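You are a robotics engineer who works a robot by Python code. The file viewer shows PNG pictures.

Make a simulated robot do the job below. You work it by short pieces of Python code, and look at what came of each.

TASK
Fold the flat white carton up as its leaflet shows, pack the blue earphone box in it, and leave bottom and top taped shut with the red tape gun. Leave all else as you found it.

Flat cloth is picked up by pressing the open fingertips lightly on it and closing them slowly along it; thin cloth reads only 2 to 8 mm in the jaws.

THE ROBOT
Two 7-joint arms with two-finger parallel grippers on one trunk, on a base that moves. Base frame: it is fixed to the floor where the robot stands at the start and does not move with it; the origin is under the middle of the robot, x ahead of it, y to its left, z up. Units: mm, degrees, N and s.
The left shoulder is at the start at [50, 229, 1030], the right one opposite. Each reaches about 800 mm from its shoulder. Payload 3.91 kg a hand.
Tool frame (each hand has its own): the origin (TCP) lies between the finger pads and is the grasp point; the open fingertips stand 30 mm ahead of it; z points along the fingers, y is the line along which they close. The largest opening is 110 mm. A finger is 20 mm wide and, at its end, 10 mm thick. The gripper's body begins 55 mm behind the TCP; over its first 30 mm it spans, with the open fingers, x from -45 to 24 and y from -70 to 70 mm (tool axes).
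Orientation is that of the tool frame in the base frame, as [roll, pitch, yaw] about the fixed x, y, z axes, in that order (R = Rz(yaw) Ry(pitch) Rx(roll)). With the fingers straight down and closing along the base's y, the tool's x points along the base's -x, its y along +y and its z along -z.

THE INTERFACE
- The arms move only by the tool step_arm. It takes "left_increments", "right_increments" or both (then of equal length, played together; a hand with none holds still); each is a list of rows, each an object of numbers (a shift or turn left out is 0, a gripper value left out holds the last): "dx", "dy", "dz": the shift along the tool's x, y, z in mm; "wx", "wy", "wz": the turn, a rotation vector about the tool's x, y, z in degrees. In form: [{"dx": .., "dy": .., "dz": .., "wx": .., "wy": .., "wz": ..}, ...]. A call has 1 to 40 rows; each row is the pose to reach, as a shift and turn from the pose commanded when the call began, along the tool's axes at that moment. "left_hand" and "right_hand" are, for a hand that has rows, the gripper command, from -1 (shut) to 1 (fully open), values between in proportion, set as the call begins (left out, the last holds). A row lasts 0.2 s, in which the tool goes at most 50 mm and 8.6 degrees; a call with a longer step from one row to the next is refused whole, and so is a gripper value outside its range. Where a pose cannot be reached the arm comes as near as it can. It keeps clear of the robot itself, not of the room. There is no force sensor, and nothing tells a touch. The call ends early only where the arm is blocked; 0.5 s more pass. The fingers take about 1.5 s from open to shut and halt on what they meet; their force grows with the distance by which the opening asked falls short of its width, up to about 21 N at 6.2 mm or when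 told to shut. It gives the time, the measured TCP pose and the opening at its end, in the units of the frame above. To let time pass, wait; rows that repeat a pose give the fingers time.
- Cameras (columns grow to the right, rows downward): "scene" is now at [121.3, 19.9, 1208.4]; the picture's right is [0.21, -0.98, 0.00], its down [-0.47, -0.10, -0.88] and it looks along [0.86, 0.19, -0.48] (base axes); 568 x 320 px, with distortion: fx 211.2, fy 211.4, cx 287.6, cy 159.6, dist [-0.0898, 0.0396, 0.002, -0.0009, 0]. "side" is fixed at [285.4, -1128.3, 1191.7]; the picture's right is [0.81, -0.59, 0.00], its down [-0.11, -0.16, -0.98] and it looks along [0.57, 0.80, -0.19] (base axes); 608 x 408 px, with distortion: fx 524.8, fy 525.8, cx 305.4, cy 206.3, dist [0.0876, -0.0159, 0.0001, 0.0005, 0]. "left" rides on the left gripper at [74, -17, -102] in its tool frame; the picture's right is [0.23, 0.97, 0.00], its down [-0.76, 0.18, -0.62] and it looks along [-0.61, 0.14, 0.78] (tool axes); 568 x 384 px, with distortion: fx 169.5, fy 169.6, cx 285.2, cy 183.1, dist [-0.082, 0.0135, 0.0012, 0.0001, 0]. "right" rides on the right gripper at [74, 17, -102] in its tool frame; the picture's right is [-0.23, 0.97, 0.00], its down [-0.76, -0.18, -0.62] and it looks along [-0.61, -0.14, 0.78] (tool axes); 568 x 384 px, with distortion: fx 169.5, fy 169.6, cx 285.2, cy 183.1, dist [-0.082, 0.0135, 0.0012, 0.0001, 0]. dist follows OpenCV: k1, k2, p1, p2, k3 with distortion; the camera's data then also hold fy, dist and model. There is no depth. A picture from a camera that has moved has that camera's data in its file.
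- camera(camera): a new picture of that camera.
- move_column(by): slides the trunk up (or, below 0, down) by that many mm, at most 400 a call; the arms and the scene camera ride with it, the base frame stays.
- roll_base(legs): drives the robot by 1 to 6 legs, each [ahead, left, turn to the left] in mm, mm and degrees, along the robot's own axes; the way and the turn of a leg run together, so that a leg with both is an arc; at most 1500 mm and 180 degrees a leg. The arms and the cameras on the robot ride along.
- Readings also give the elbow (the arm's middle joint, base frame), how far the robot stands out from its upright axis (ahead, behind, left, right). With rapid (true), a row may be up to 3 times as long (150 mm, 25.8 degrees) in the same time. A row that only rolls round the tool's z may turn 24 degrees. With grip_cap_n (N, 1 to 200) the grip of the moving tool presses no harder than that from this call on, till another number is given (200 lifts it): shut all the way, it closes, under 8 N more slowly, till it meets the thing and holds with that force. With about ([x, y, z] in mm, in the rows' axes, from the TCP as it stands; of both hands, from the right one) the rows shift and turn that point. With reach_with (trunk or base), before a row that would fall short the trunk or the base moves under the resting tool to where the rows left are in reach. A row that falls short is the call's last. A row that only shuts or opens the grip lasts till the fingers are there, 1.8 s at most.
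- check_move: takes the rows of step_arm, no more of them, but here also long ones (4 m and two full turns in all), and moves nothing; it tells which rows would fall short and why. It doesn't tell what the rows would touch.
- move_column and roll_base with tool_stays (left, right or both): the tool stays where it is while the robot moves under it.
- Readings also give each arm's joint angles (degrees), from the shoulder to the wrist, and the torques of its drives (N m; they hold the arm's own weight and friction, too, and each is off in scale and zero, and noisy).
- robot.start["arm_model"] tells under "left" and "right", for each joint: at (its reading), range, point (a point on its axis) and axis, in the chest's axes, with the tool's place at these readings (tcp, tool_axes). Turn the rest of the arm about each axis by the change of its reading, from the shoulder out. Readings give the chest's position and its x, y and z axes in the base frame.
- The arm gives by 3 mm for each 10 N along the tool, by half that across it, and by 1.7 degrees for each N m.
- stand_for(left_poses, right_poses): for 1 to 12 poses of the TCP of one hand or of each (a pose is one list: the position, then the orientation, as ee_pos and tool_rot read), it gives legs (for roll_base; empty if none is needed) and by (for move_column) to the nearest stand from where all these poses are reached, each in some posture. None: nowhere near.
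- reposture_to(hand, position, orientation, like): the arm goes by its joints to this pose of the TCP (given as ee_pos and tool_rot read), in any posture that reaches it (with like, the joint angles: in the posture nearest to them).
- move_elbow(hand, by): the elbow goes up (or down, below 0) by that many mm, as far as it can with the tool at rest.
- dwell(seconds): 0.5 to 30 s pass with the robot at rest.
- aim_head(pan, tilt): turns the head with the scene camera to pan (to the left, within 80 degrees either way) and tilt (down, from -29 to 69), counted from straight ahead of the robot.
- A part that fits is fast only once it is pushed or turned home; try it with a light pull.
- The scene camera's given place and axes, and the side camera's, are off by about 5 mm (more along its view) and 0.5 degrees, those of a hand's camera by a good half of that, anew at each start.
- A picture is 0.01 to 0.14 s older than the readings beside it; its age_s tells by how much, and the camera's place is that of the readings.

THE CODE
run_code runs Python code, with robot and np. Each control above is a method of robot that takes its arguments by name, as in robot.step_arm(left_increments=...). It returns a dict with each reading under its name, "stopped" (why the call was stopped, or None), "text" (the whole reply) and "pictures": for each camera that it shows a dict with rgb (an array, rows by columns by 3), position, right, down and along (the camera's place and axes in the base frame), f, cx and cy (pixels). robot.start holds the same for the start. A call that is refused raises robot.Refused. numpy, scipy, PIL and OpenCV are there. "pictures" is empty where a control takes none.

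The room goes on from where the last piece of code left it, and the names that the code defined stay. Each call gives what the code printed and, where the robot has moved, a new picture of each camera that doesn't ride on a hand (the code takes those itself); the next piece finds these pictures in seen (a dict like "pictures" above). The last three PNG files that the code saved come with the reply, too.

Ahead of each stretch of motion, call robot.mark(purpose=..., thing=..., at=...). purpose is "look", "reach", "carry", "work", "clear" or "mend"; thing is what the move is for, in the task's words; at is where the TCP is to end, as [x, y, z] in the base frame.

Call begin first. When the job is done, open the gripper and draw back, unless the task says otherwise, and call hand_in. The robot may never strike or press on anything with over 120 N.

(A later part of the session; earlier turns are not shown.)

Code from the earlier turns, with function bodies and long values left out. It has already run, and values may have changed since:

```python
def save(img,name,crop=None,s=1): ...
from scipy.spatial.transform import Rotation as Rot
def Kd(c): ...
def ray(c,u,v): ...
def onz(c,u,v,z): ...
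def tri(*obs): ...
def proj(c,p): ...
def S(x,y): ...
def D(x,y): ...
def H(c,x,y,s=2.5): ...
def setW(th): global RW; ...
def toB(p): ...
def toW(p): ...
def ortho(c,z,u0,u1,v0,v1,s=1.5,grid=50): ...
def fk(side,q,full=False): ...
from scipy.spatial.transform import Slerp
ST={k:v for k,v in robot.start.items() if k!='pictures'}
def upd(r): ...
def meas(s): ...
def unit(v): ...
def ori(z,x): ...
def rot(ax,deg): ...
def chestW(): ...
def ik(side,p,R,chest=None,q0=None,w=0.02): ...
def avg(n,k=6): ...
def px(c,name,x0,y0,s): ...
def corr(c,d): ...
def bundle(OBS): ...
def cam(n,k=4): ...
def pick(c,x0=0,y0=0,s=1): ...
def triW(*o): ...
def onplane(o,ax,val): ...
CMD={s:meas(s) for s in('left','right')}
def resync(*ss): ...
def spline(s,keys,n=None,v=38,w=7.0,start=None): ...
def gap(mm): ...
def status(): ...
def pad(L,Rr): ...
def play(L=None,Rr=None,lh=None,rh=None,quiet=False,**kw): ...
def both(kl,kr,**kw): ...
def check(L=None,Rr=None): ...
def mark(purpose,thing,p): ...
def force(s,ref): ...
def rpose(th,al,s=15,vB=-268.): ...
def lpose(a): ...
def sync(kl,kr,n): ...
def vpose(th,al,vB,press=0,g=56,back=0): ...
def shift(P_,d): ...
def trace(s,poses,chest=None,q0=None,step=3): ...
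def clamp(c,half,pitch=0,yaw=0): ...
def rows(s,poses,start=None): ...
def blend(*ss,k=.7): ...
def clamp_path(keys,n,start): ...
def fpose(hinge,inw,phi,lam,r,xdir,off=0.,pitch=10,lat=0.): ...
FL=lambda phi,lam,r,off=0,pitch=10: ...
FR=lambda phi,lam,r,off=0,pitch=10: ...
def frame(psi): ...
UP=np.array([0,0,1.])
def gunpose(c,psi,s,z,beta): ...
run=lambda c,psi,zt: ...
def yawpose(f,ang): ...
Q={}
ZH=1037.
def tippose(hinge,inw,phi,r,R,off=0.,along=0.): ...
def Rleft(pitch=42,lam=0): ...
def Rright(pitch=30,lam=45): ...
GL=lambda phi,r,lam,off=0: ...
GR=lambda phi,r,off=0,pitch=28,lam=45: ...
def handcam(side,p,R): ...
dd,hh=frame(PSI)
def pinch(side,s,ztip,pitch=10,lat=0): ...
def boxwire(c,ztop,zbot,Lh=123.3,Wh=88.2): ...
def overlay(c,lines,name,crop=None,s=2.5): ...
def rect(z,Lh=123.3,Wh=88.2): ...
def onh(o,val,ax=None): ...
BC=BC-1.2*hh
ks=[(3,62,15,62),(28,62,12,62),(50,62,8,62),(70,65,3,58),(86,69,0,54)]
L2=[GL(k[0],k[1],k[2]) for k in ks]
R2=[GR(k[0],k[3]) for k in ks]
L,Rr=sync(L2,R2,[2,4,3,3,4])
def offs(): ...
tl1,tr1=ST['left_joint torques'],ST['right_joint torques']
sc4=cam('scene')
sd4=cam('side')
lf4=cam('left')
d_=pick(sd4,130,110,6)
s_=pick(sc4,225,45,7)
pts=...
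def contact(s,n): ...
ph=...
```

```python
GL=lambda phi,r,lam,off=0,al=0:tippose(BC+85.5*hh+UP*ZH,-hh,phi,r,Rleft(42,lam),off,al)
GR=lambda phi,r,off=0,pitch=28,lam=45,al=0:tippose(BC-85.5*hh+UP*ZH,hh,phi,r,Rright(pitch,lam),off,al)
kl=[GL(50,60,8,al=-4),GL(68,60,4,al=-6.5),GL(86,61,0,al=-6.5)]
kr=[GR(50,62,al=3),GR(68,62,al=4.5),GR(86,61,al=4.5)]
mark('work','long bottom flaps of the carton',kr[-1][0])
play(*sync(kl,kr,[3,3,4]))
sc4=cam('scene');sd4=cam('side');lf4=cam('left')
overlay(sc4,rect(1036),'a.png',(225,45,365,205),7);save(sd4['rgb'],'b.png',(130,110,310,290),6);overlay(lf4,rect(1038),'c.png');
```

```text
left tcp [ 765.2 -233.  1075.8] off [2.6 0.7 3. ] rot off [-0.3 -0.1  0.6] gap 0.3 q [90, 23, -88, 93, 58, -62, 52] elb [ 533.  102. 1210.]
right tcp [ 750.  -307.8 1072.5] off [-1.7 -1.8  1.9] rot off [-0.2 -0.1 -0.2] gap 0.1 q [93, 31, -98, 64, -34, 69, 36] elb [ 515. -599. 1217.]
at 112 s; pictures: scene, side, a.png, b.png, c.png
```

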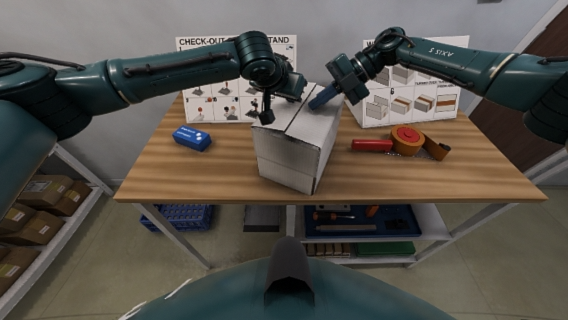

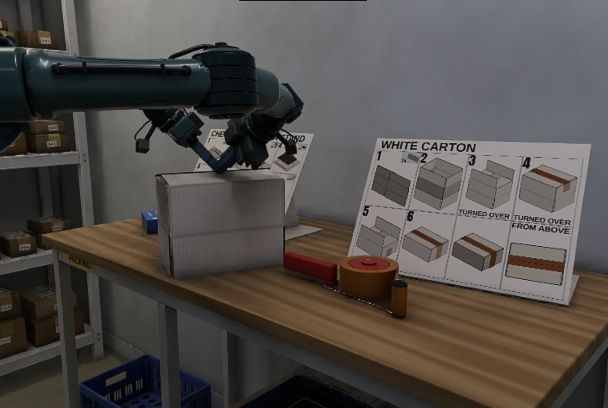

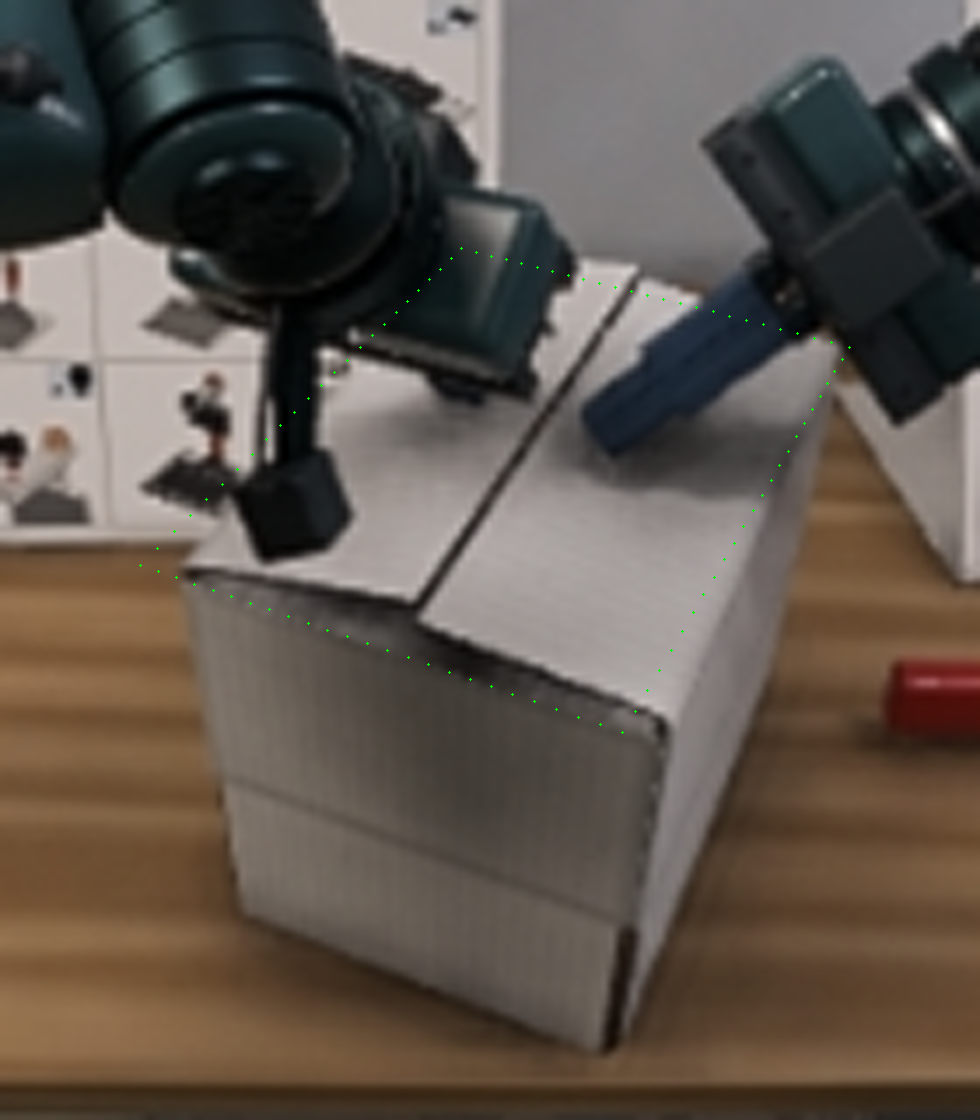

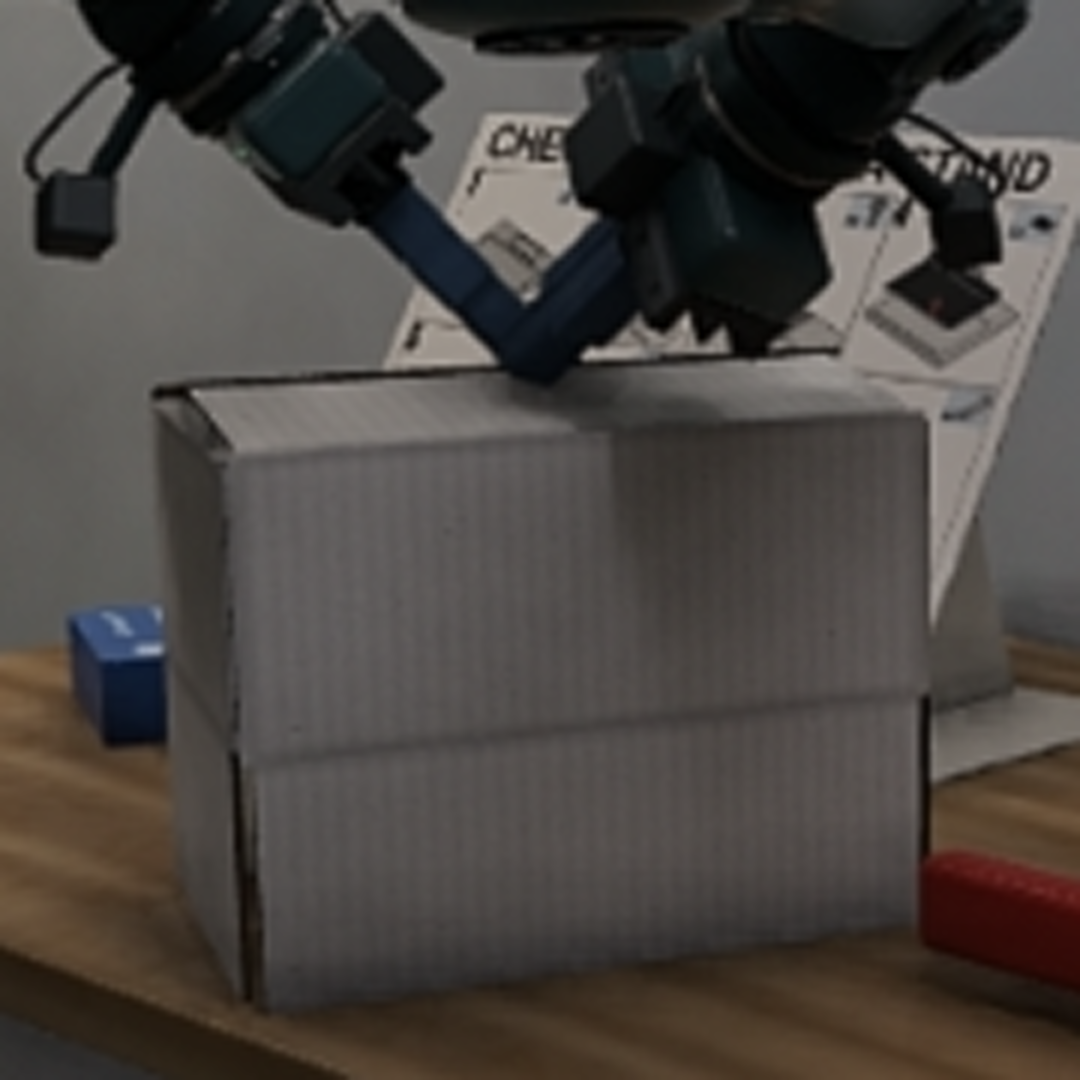

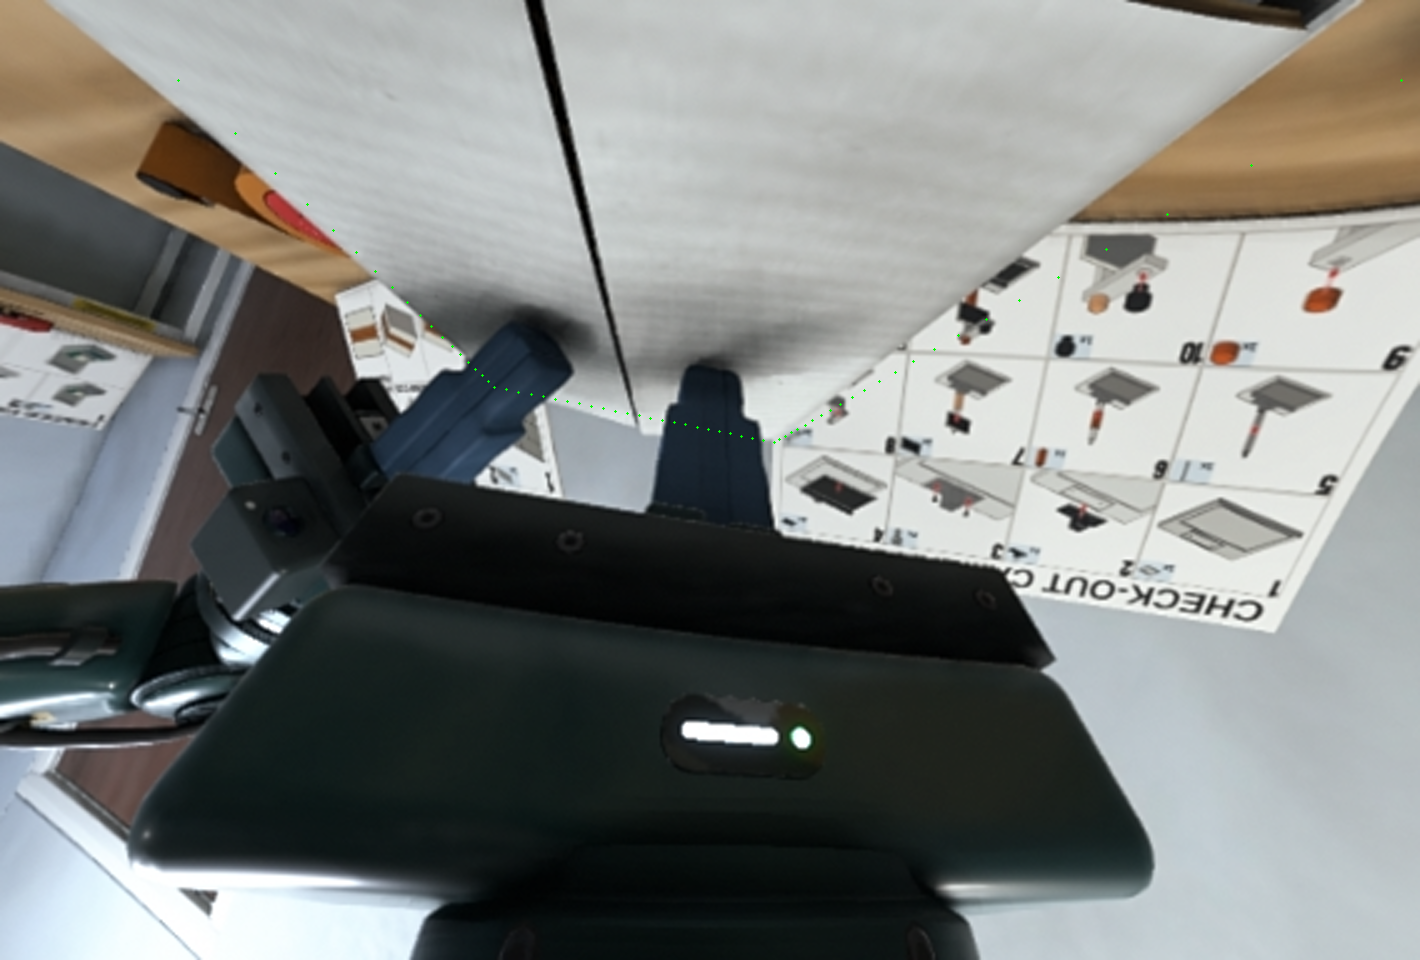

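```python
d_=pick(sd4,130,110,6);s_=pick(sc4,225,45,7);l=pick(lf4,0,0,2.5)
pts={'seam near':(s_(418,613),d_(186,388)),'seam far':(s_(637,274),l(638,428),d_(840,355)),
'NL corner':(s_(184,578),d_(152,398)),'NR corner':(s_(665,737),d_(227,460)),'FR corner':(s_(840,344),d_(926,416))}
for k,o in pts.items(): Q[k],e=triW(*o);print(k,Q[k],e)
for a,b in(('seam near','seam far'),('NR corner','FR corner'),('NR corner','NL corner')):
    x=Q[b]-Q[a];print(a,b,np.linalg.norm(x).round(1),np.degrees(np.arctan2(x[1],x[0])).round(1))
print((Q['NL corner']+Q['FR corner'])/2,(Q['seam near']+Q['seam far'])/2)
for xy in((537,5),(580,200),(615,340)): print(onplane(l(*xy),2,1048))
print(contact('left',UP),contact('right',UP))
```

```text
seam near [ 652.1 -222.7 1049. ] [0.7, 0.7]
seam far [ 873.1 -315.2 1046.2] [2.2, 1.6, 1.2]
NL corner [ 688.5 -143.2 1034.3] [0.1, 0.1]
NR corner [ 614.4 -298.7 1034.6] [1.4, 1.4]
FR corner [ 838.3 -394.8 1034.2] [0.2, 0.2]
seam near seam far 239.6 -22.7
NR corner FR corner 243.7 -23.2
NR corner NL corner 172.3 64.5
[ 763.4  -269.   1034.25] [ 762.6  -268.95 1047.6 ]
[ 671.  -228.7 1048. ]
[ 699.2 -241.5 1048. ]
[ 754.  -265.1 1048. ]
(array([ 778.1, -232.8, 1047.1]), np.float64(0.1), np.float64(33.1)) (array([ 752.1, -292.5, 1045.3]), np.float64(-3.9), np.float64(-31.9))
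at 112 s; pictures: none, as the robot has not moved
```

```python
BC=np.array([763,-268.7,0.]);PSI=23.0;dd,hh=frame(PSI)
def hold(s,lat,z,R=None):
    R=Rleft(42,0) if R is None else R
    cs=[R@np.array([sx*8,sy*6,26.]) for sx in(-1,1) for sy in(-1,1)];zm=min(c[2] for c in cs)
    c=np.mean([c for c in cs if c[2]<zm+1],0)-4*UP
    return BC+dd*s+hh*lat+UP*z-c,R
print(CMD['left'][0],hold(0,37,1044)[0])
kl=[hold(16,26,1039),hold(34,14,1037)]
kr=[shift(CMD['right'],[0,0,-5.5]),shift(CMD['right'],[0,0,-7])]
mark('work','long bottom flaps of the carton',kl[-1][0])
play(*sync(kl,kr,[4,4]))
sc4=cam('scene');sd4=cam('side');lf4=cam('left')
overlay(sc4,rect(1036),'a.png',(225,45,365,205),7);save(sd4['rgb'],'b.png',(130,110,310,290),6);overlay(lf4,rect(1038)+[(BC+UP*1039-120*dd,BC+UP*1039+120*dd)],'c.png');
```

```text
[ 762.53306875 -233.63620459 1072.82005758] [ 766.91521186 -230.16657487 1072.67481031]
left tcp [ 728.4 -237.7 1069.2] off [1.8 0.4 3.5] rot off [-0.3 -0.3  0.6] gap 0.3 q [91, 23, -90, 101, 54, -68, 64] elb [ 531.  101. 1210.]
right tcp [ 751.3 -307.1 1067.5] off [-0.4 -1.1  3.9] rot off [ 0.2 -0.1 -0.1] gap 0.1 q [93, 30, -100, 64, -33, 68, 34] elb [ 515. -598. 1212.]
at 114 s; pictures: scene, side, a.png, b.png, c.png
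```

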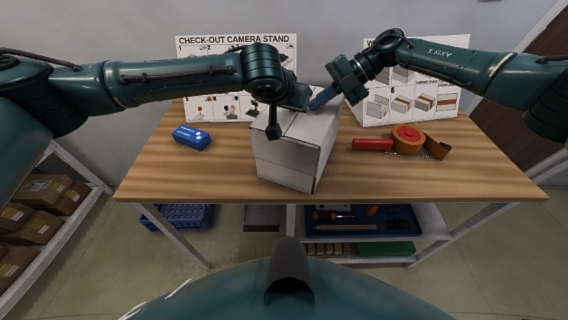

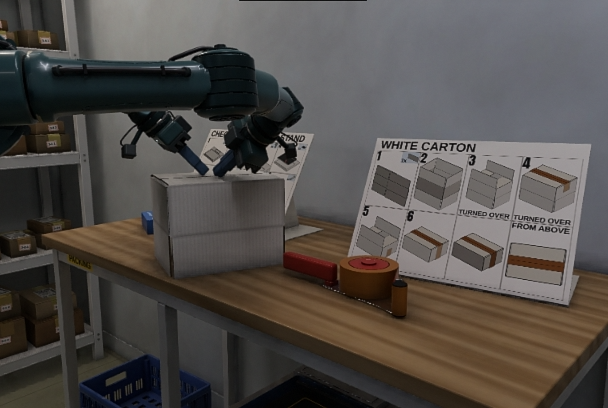

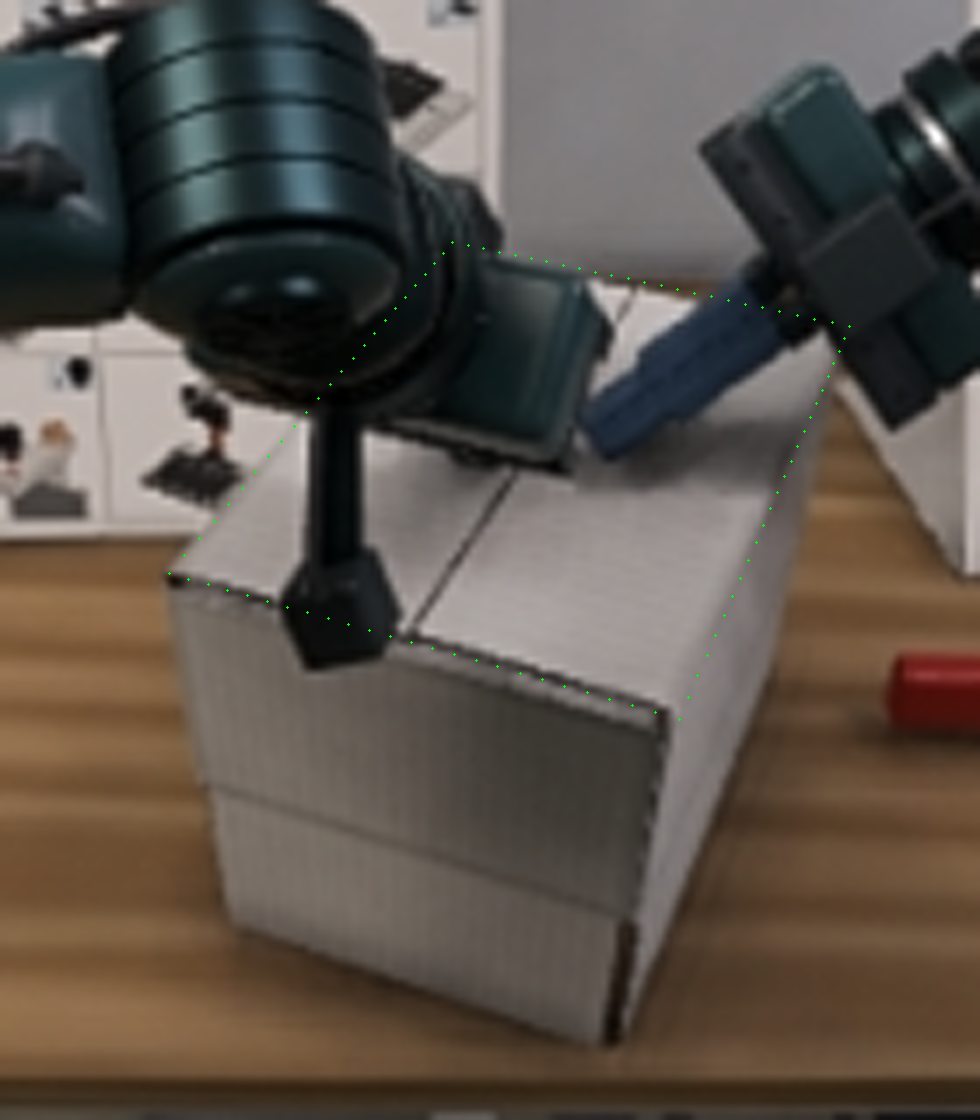

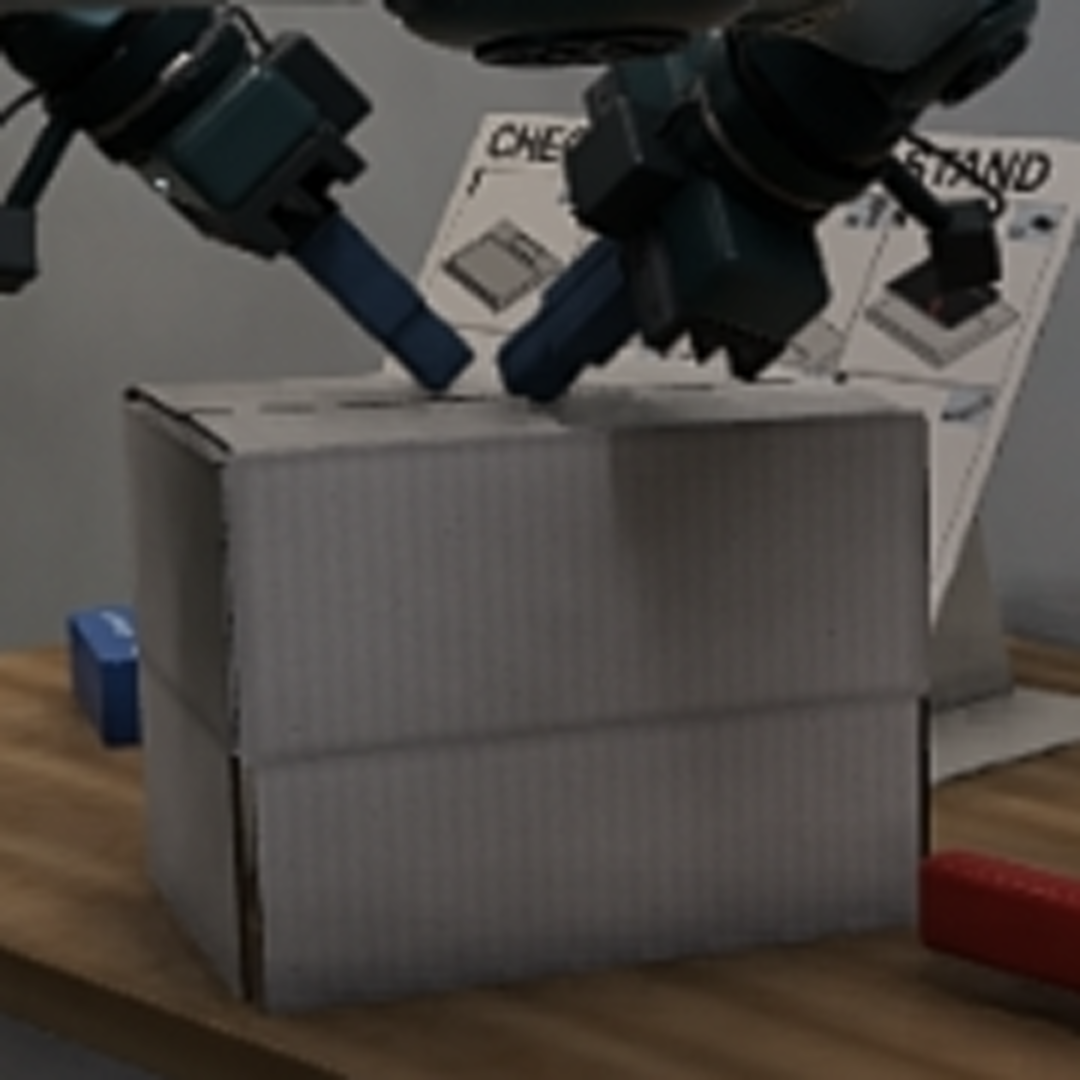

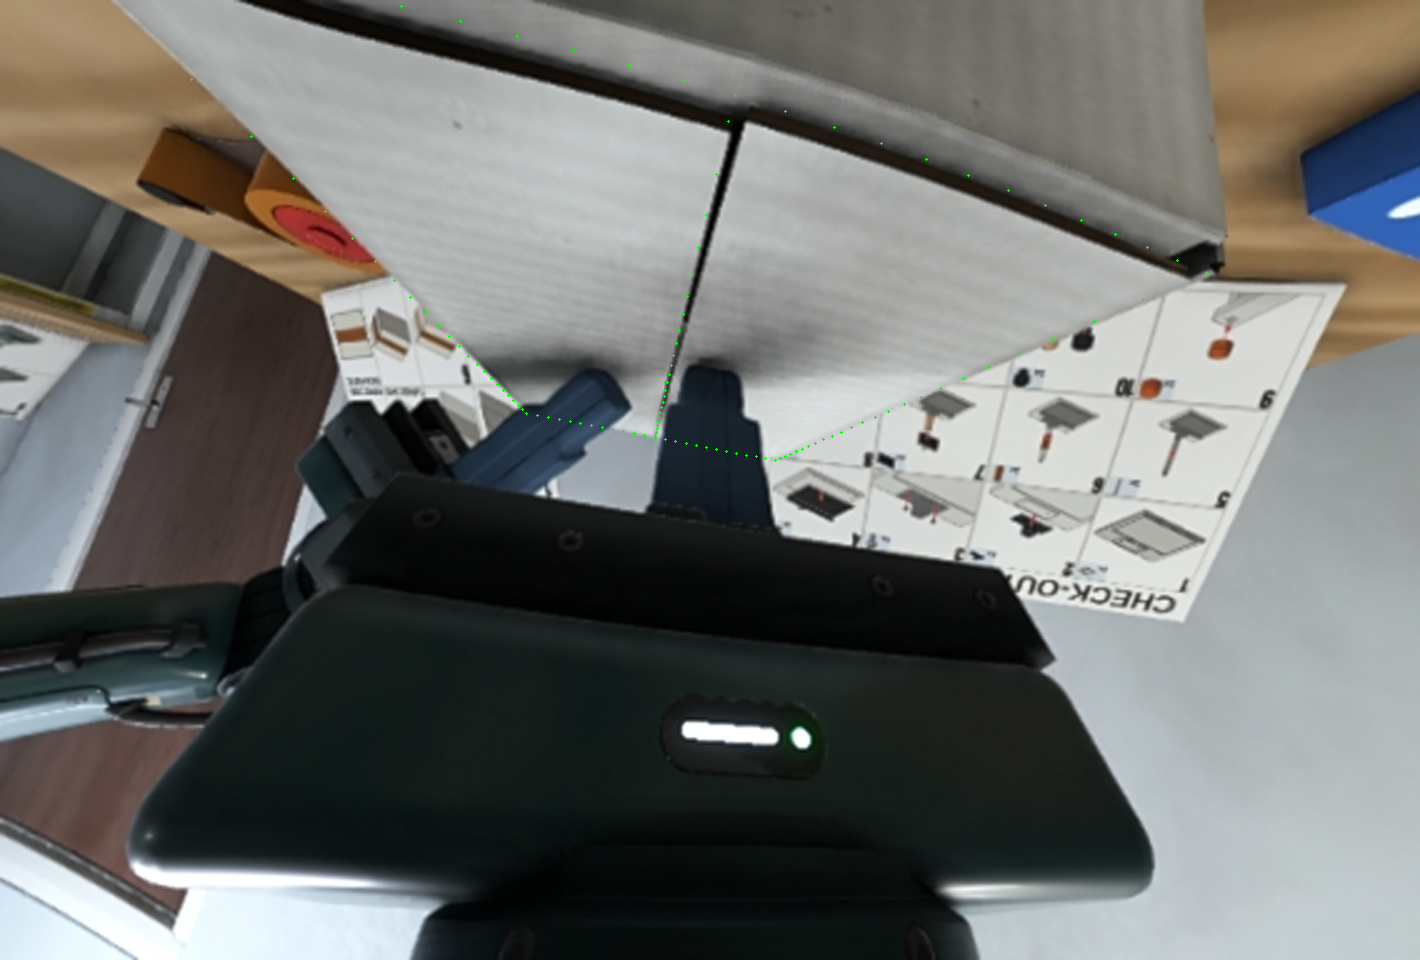

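```python
mark('work','long bottom flaps of the carton',hold(31.5,1,1035)[0])
play(spline('left',[hold(31.5,1,1036)],n=3)+[hold(31.5,1,1035)],None,lh=24,quiet=True)
p,R=CMD['right']
mark('clear','long bottom flaps of the carton',p+[0,0,30]-20*hh)
play(*sync([hold(31.5,1,1033.5),hold(31.5,1,1033.5)],[(p+[0,0,10],R),(p+[0,0,30]-20*hh,R)],[2,2]))
sc4=cam('scene');sd4=cam('side');lf4=cam('left')
save(sd4['rgb'],'b.png',(130,110,310,290),6);overlay(lf4,rect(1038)+[(BC+UP*1039-120*dd,BC+UP*1039+120*dd)],'c.png');
```

```text
left tcp [ 724.4 -250.2 1067.9] off [0.5 0.8 5.7] rot off [-0.2 -0.   0.2] gap 24.0 q [91, 21, -90, 100, 53, -68, 65] elb [ 536.   90. 1208.]
right tcp [ 744.3 -324.4 1092.6] off [ 0.4  0.  -1. ] rot off [-0.2 -0.1 -0.1] gap 0.1 q [96, 34, -100, 66, -33, 71, 36] elb [ 502. -609. 1225.]
at 117 s; pictures: scene, side, b.png, c.png
```

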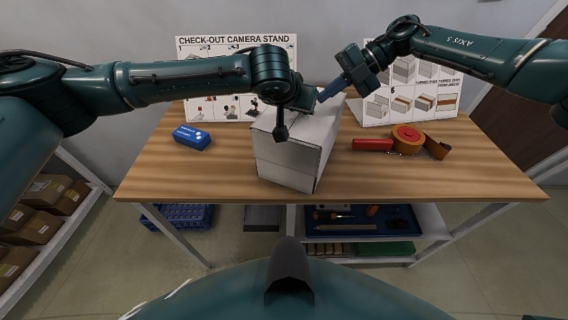

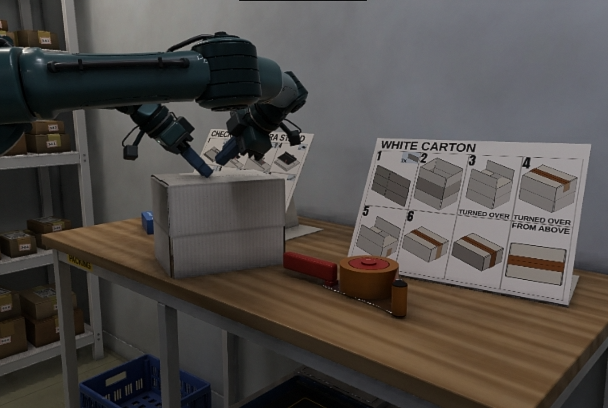

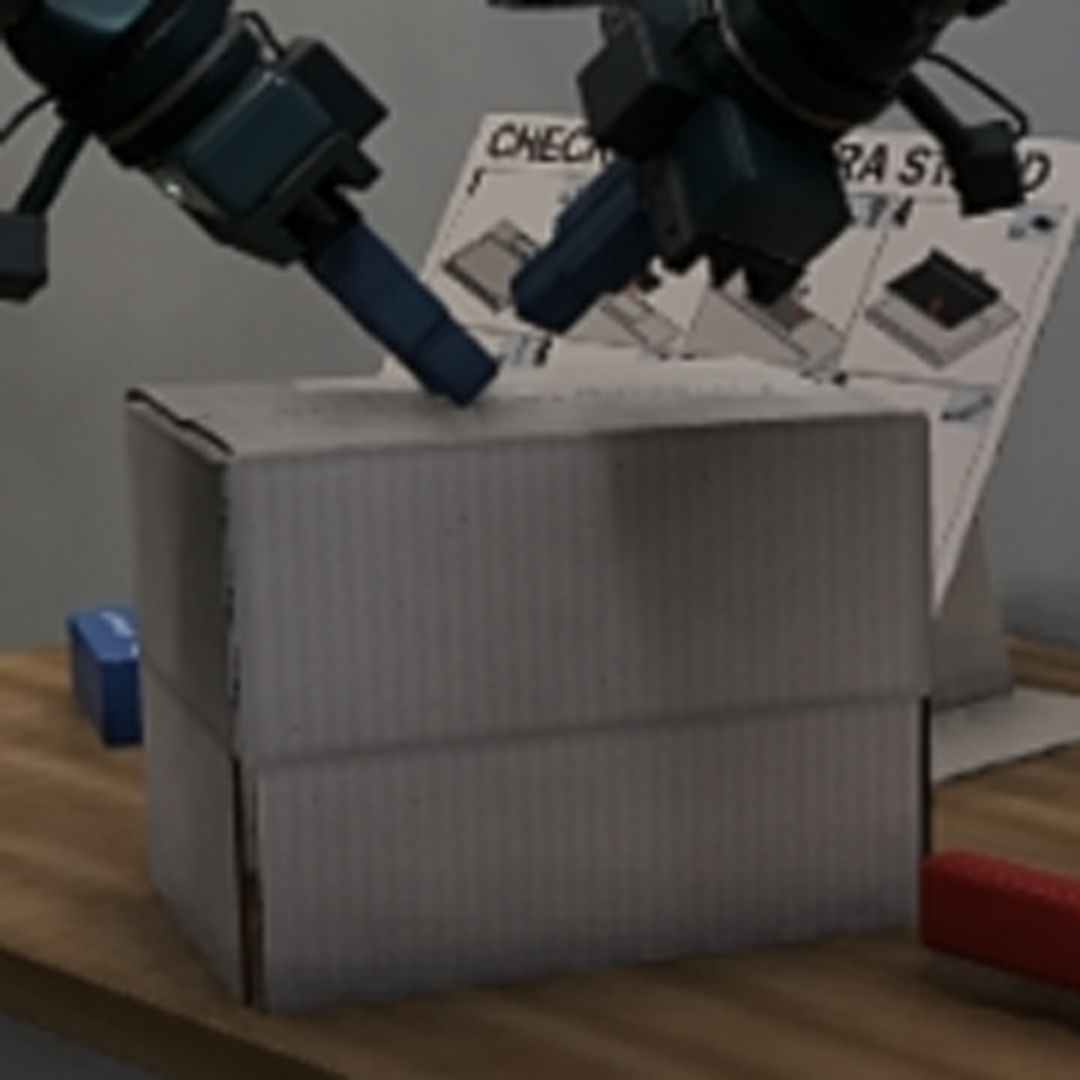

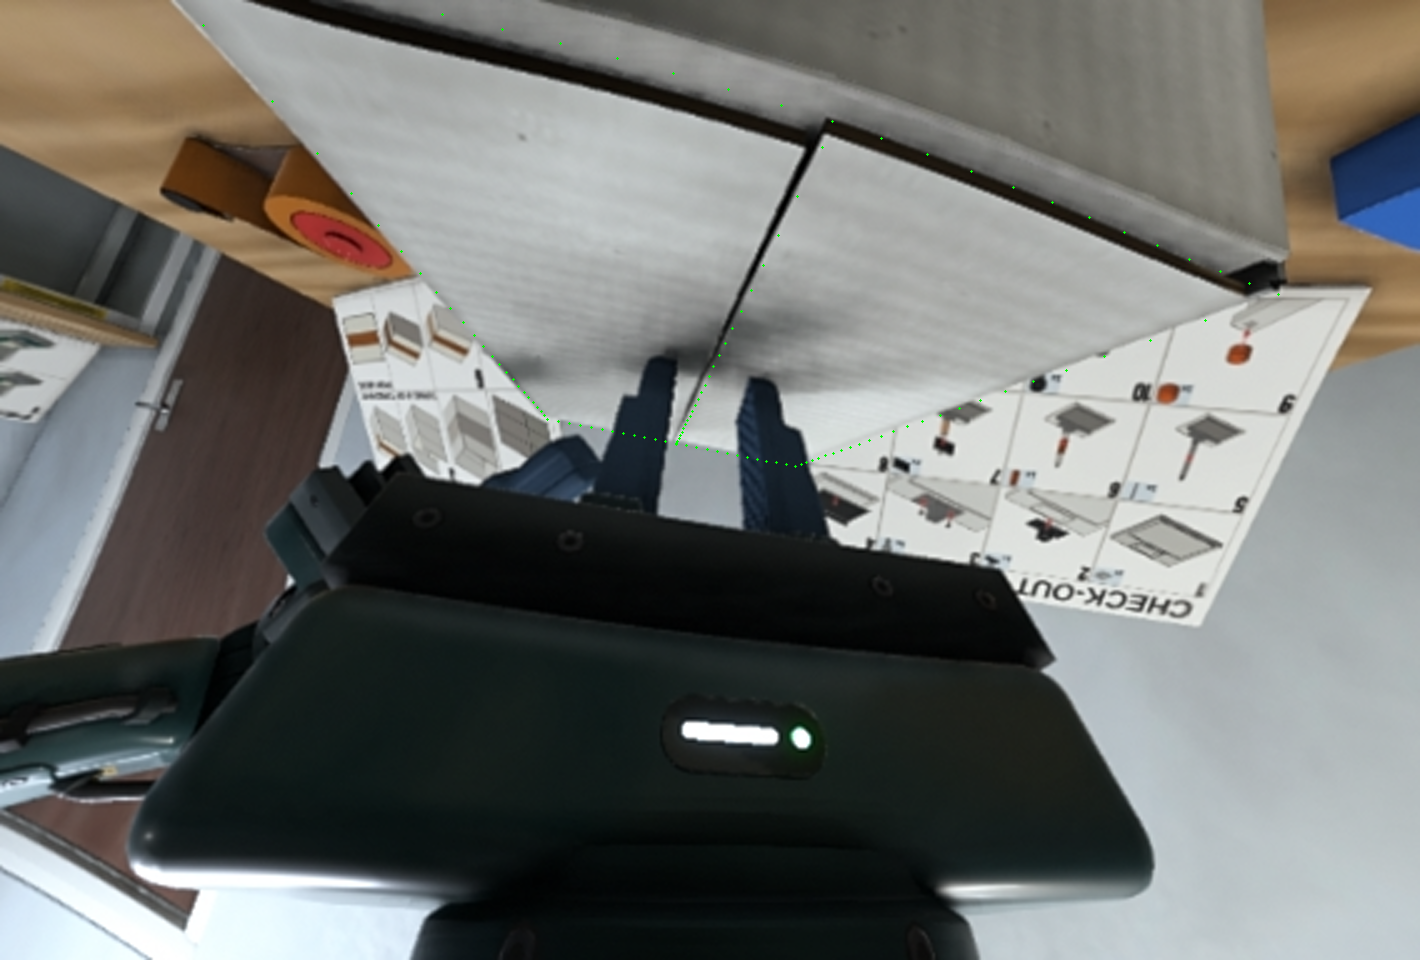

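```python
blend('right')
RGUN=ori([0,0,-1],[0,-1,0])
p,R=CMD['right']
Rm=Slerp([0,1],Rot.from_matrix([R,RGUN]))
kr=[([765,-440,1085],Rm(.45).as_matrix()),([788,-540,1020],Rm(.9).as_matrix()),([791,-552,955],RGUN)]
Rr=spline('right',kr);t=check(None,Rr+[([791,-552,887],RGUN)])
if 'every row' in t:
    mark('reach','red tape gun',[791,-552,887])
    play(None,Rr,rh=52)
    rt6=cam('right');save(rt6['rgb'],'a.png',None,2.5)
    save(np.hstack([ortho(rt6,894,730,890,-760,-420,2.2,20),ortho(rt6,903,730,890,-760,-420,2.2,20)]),'b.png')
```

```text
every row is in reach
left tcp [ 724.3 -250.4 1067.9] off [0.5 0.6 5.7] rot off [-0.3 -0.1  0.1] gap 24.0 q [91, 21, -90, 100, 53, -68, 65] elb [ 536.   90. 1208.]
right tcp [ 792.9 -553.3  955.7] off [ 1.9 -1.3  0.7] rot off [0.4 0.  0.1] gap 52.6 q [98, 31, -125, 52, -64, 71, 103] elb [ 511. -602. 1233.]
at 121 s; pictures: scene, side, a.png, b.png
```

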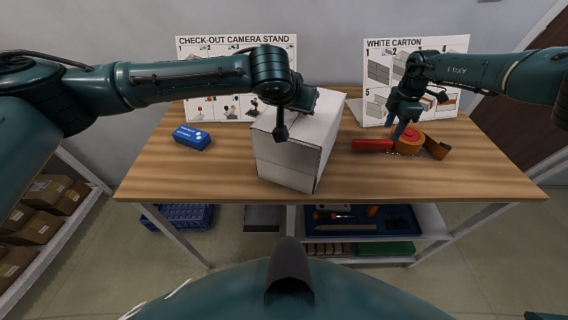

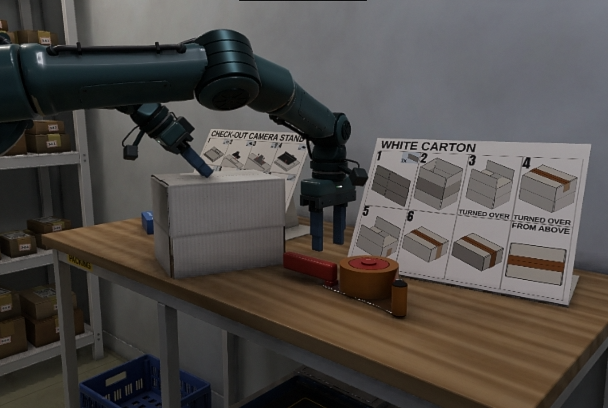

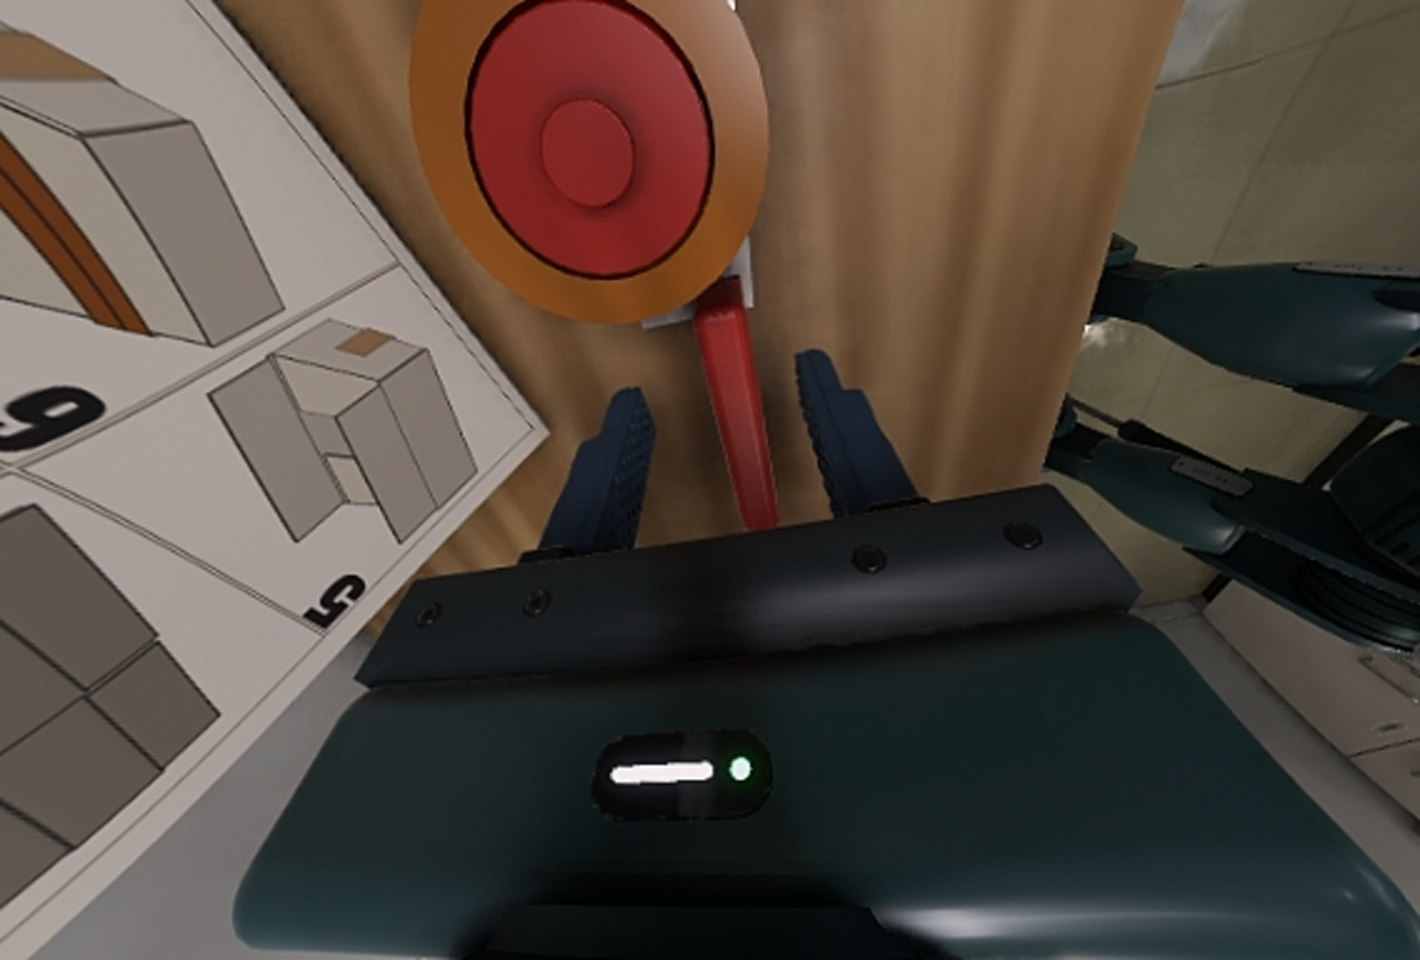

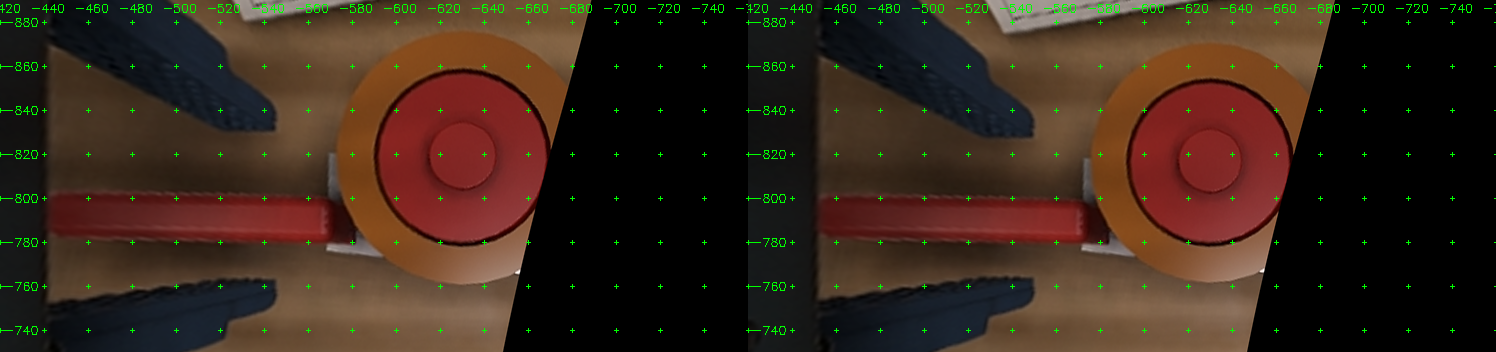

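```python
blend('right')
RGUN=rot([0,0,1],-1)@ori([0,0,-1],[0,-1,0]);G0=np.array([790.7,-555,887.])
play(None,spline('right',[(G0,RGUN)],v=20),quiet=True)
play(rh=0);GRASP=meas('right');tr_free=ST['right_joint torques']
rt7=cam('right')
mark('carry','red tape gun',G0+[0,0,60])
play(None,spline('right',[(G0+[0,0,60],RGUN)],v=18))
print(force('right',tr_free))
rt8=cam('right');save(np.hstack([rt7['rgb'][:260,130:430],rt8['rgb'][:260,130:430]]),'a.png',None,2.5)
sd4=cam('side');save(sd4['rgb'],'b.png',(260,170,440,330),6)
```

```text
left tcp [ 724.3 -250.4 1067.9] off [0.5 0.6 5.7] rot off [-0.3 -0.1  0.1] gap 24.0 q [91, 21, -90, 101, 53, -68, 65] elb [ 536.   90. 1208.]
right tcp [ 790.3 -553.1  887.4] off [-0.4  1.9  0.4] rot off [-0.1 -0.1  0.1] gap 21.8 q [90, 29, -125, 47, -64, 65, 103] elb [ 515. -591. 1194.]
left tcp [ 724.3 -250.4 1067.9] off [0.5 0.6 5.7] rot off [-0.2 -0.   0.2] gap 24.0 q [91, 21, -90, 101, 54, -69, 65] elb [ 536.   91. 1208.]
right tcp [ 790.3 -554.4  948.7] off [-0.4  0.6  1.7] rot off [-0.2  0.1  0.1] gap 21.8 q [97, 32, -123, 52, -66, 71, 106] elb [ 510. -607. 1227.]
[-1.2 -0.1 -4.3]
at 125 s; pictures: scene, side, a.png, b.png
```

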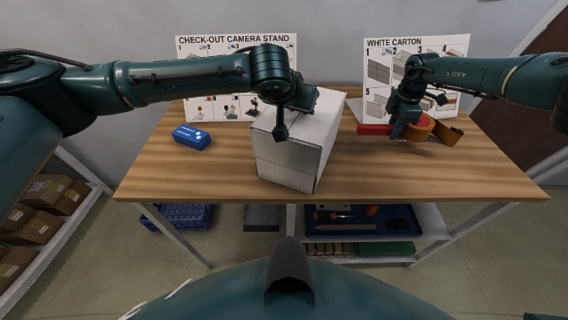

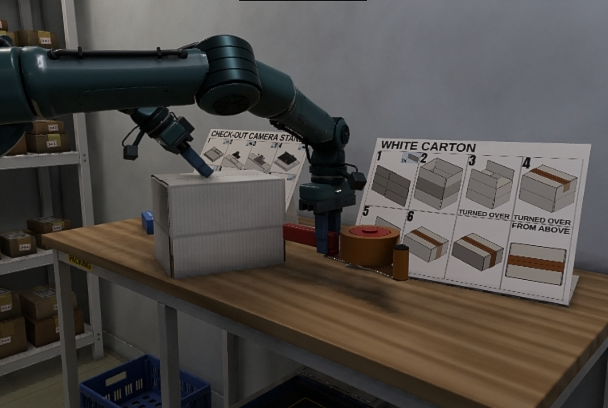

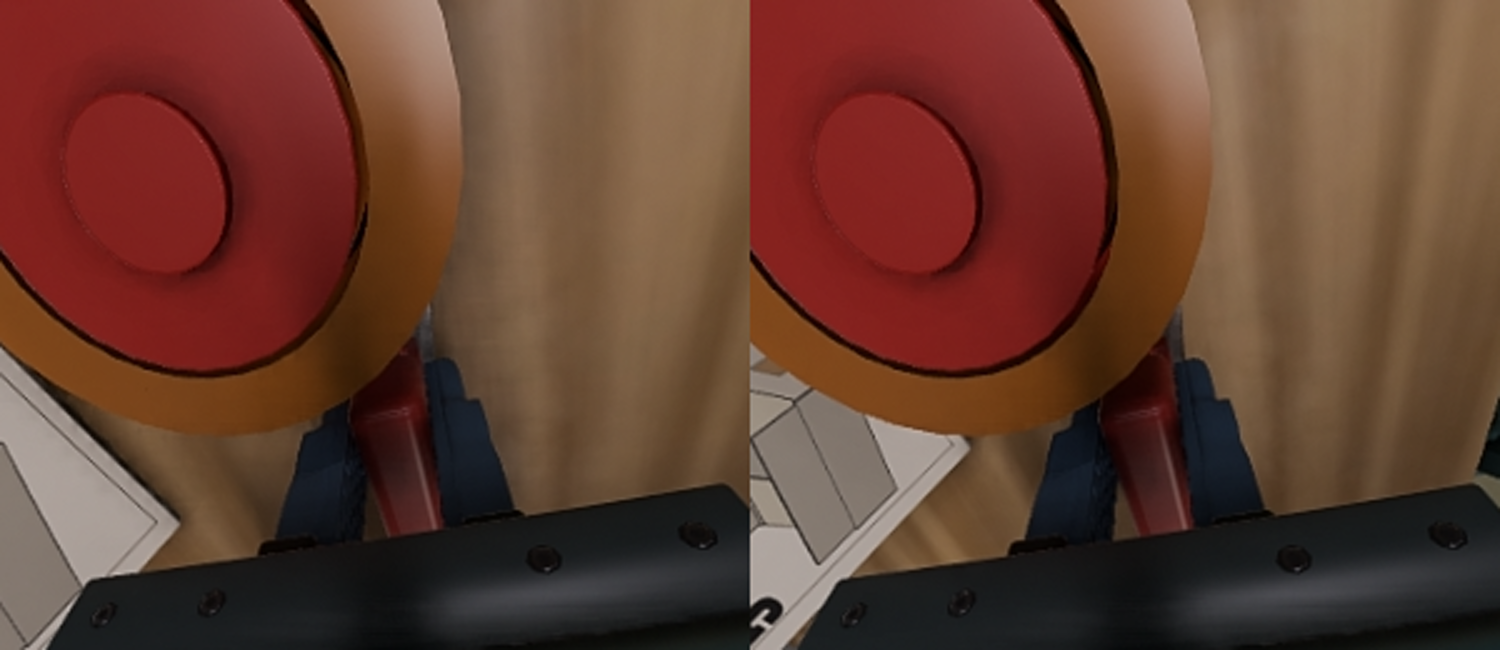

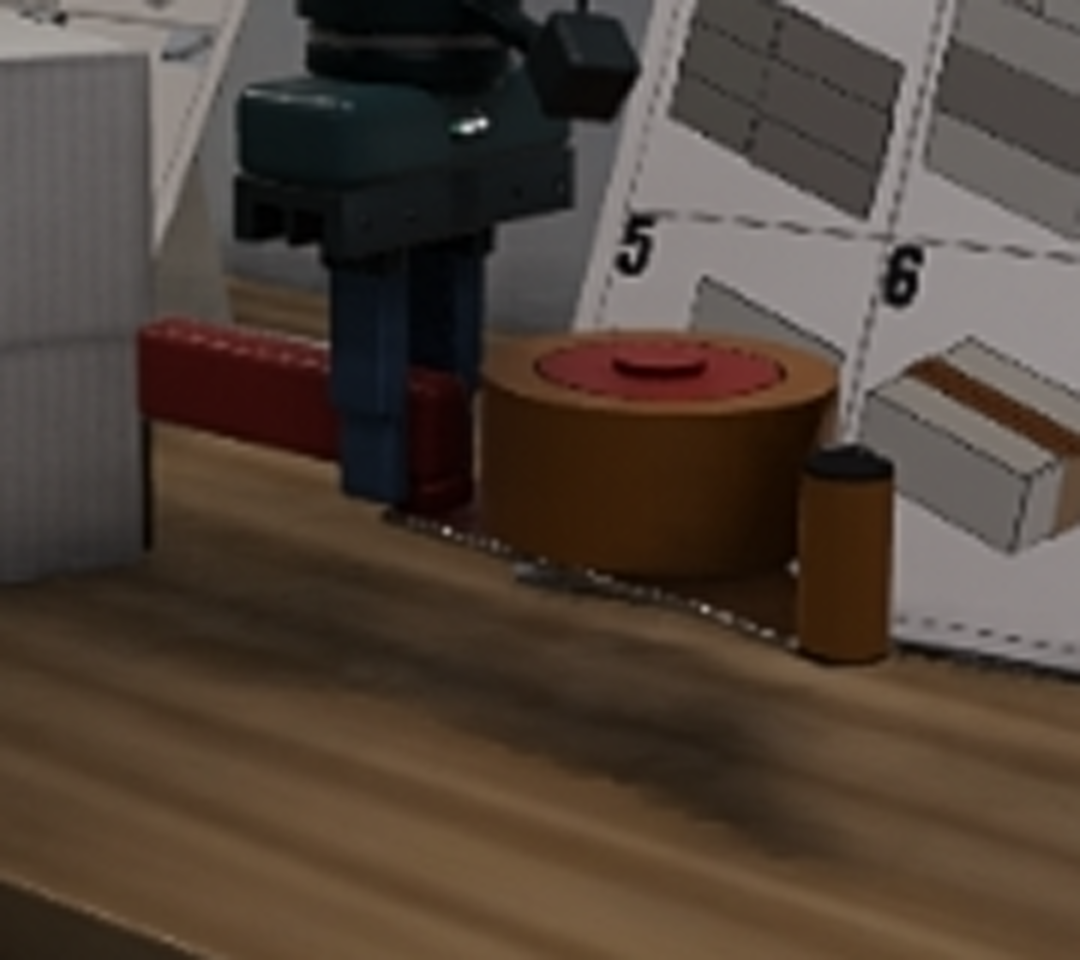

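```python
GA,GB,GC=180.4,33.6,-10
def GP(s,z,beta,lat=0):
    p,R=gunpose(BC,PSI,s,z,beta);return p+hh*lat,R
ZB=1040.
pre=GP(-148,ZB-50,82)
Rm=Slerp([0,1],Rot.from_matrix([RGUN,pre[1]]))
kr=[([795,-548,1020],Rm(.15).as_matrix()),([820,-505,1115],Rm(.55).as_matrix()),GP(-148,ZB-46,82,-70),pre]
Rr=spline('right',kr,v=36,w=6)
def roller(p,R): return p+R@np.array([GA,0,0])-GB*np.cross(R[:,2],-R[:,0])-GC*R[:,2]
for p,R in Rr[::3]:
    x=roller(p,R)-BC;print(roller(p,R).round(0),round(x@dd),round(x@hh))
run=[GP(*k) for k in[(-135,ZB-50,82),(-135,ZB,82),(-123,ZB+12,75),(-60,ZB+12,60),(0,ZB+12,50),(60,ZB+12,45),(123,ZB+12,45),(135,ZB-20,45),(135,ZB-50,45),(135,ZB-50,75)]]
t=check(None,Rr+run)
```

```text
[ 754. -734.  942.] -173 -432
[ 756. -713.  969.] -168 -412
[ 767. -673.  971.] -162 -371
[ 785. -617.  969.] -156 -312
[ 811. -546.  975.] -152 -236
[ 845. -459.  989.] -150 -143
[ 883. -367.  993.] -148 -43
right hand would fall short: row 27, 28, 29, 30, 31 (row 27: the arm would meet the other arm; short by 77.0 mm and 6.0 degrees; the last pose is in reach with the trunk moved by 50.0 mm; with reach_with the robot looks for a place from which the rows are in reach)
at 125 s; pictures: scene, side
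```

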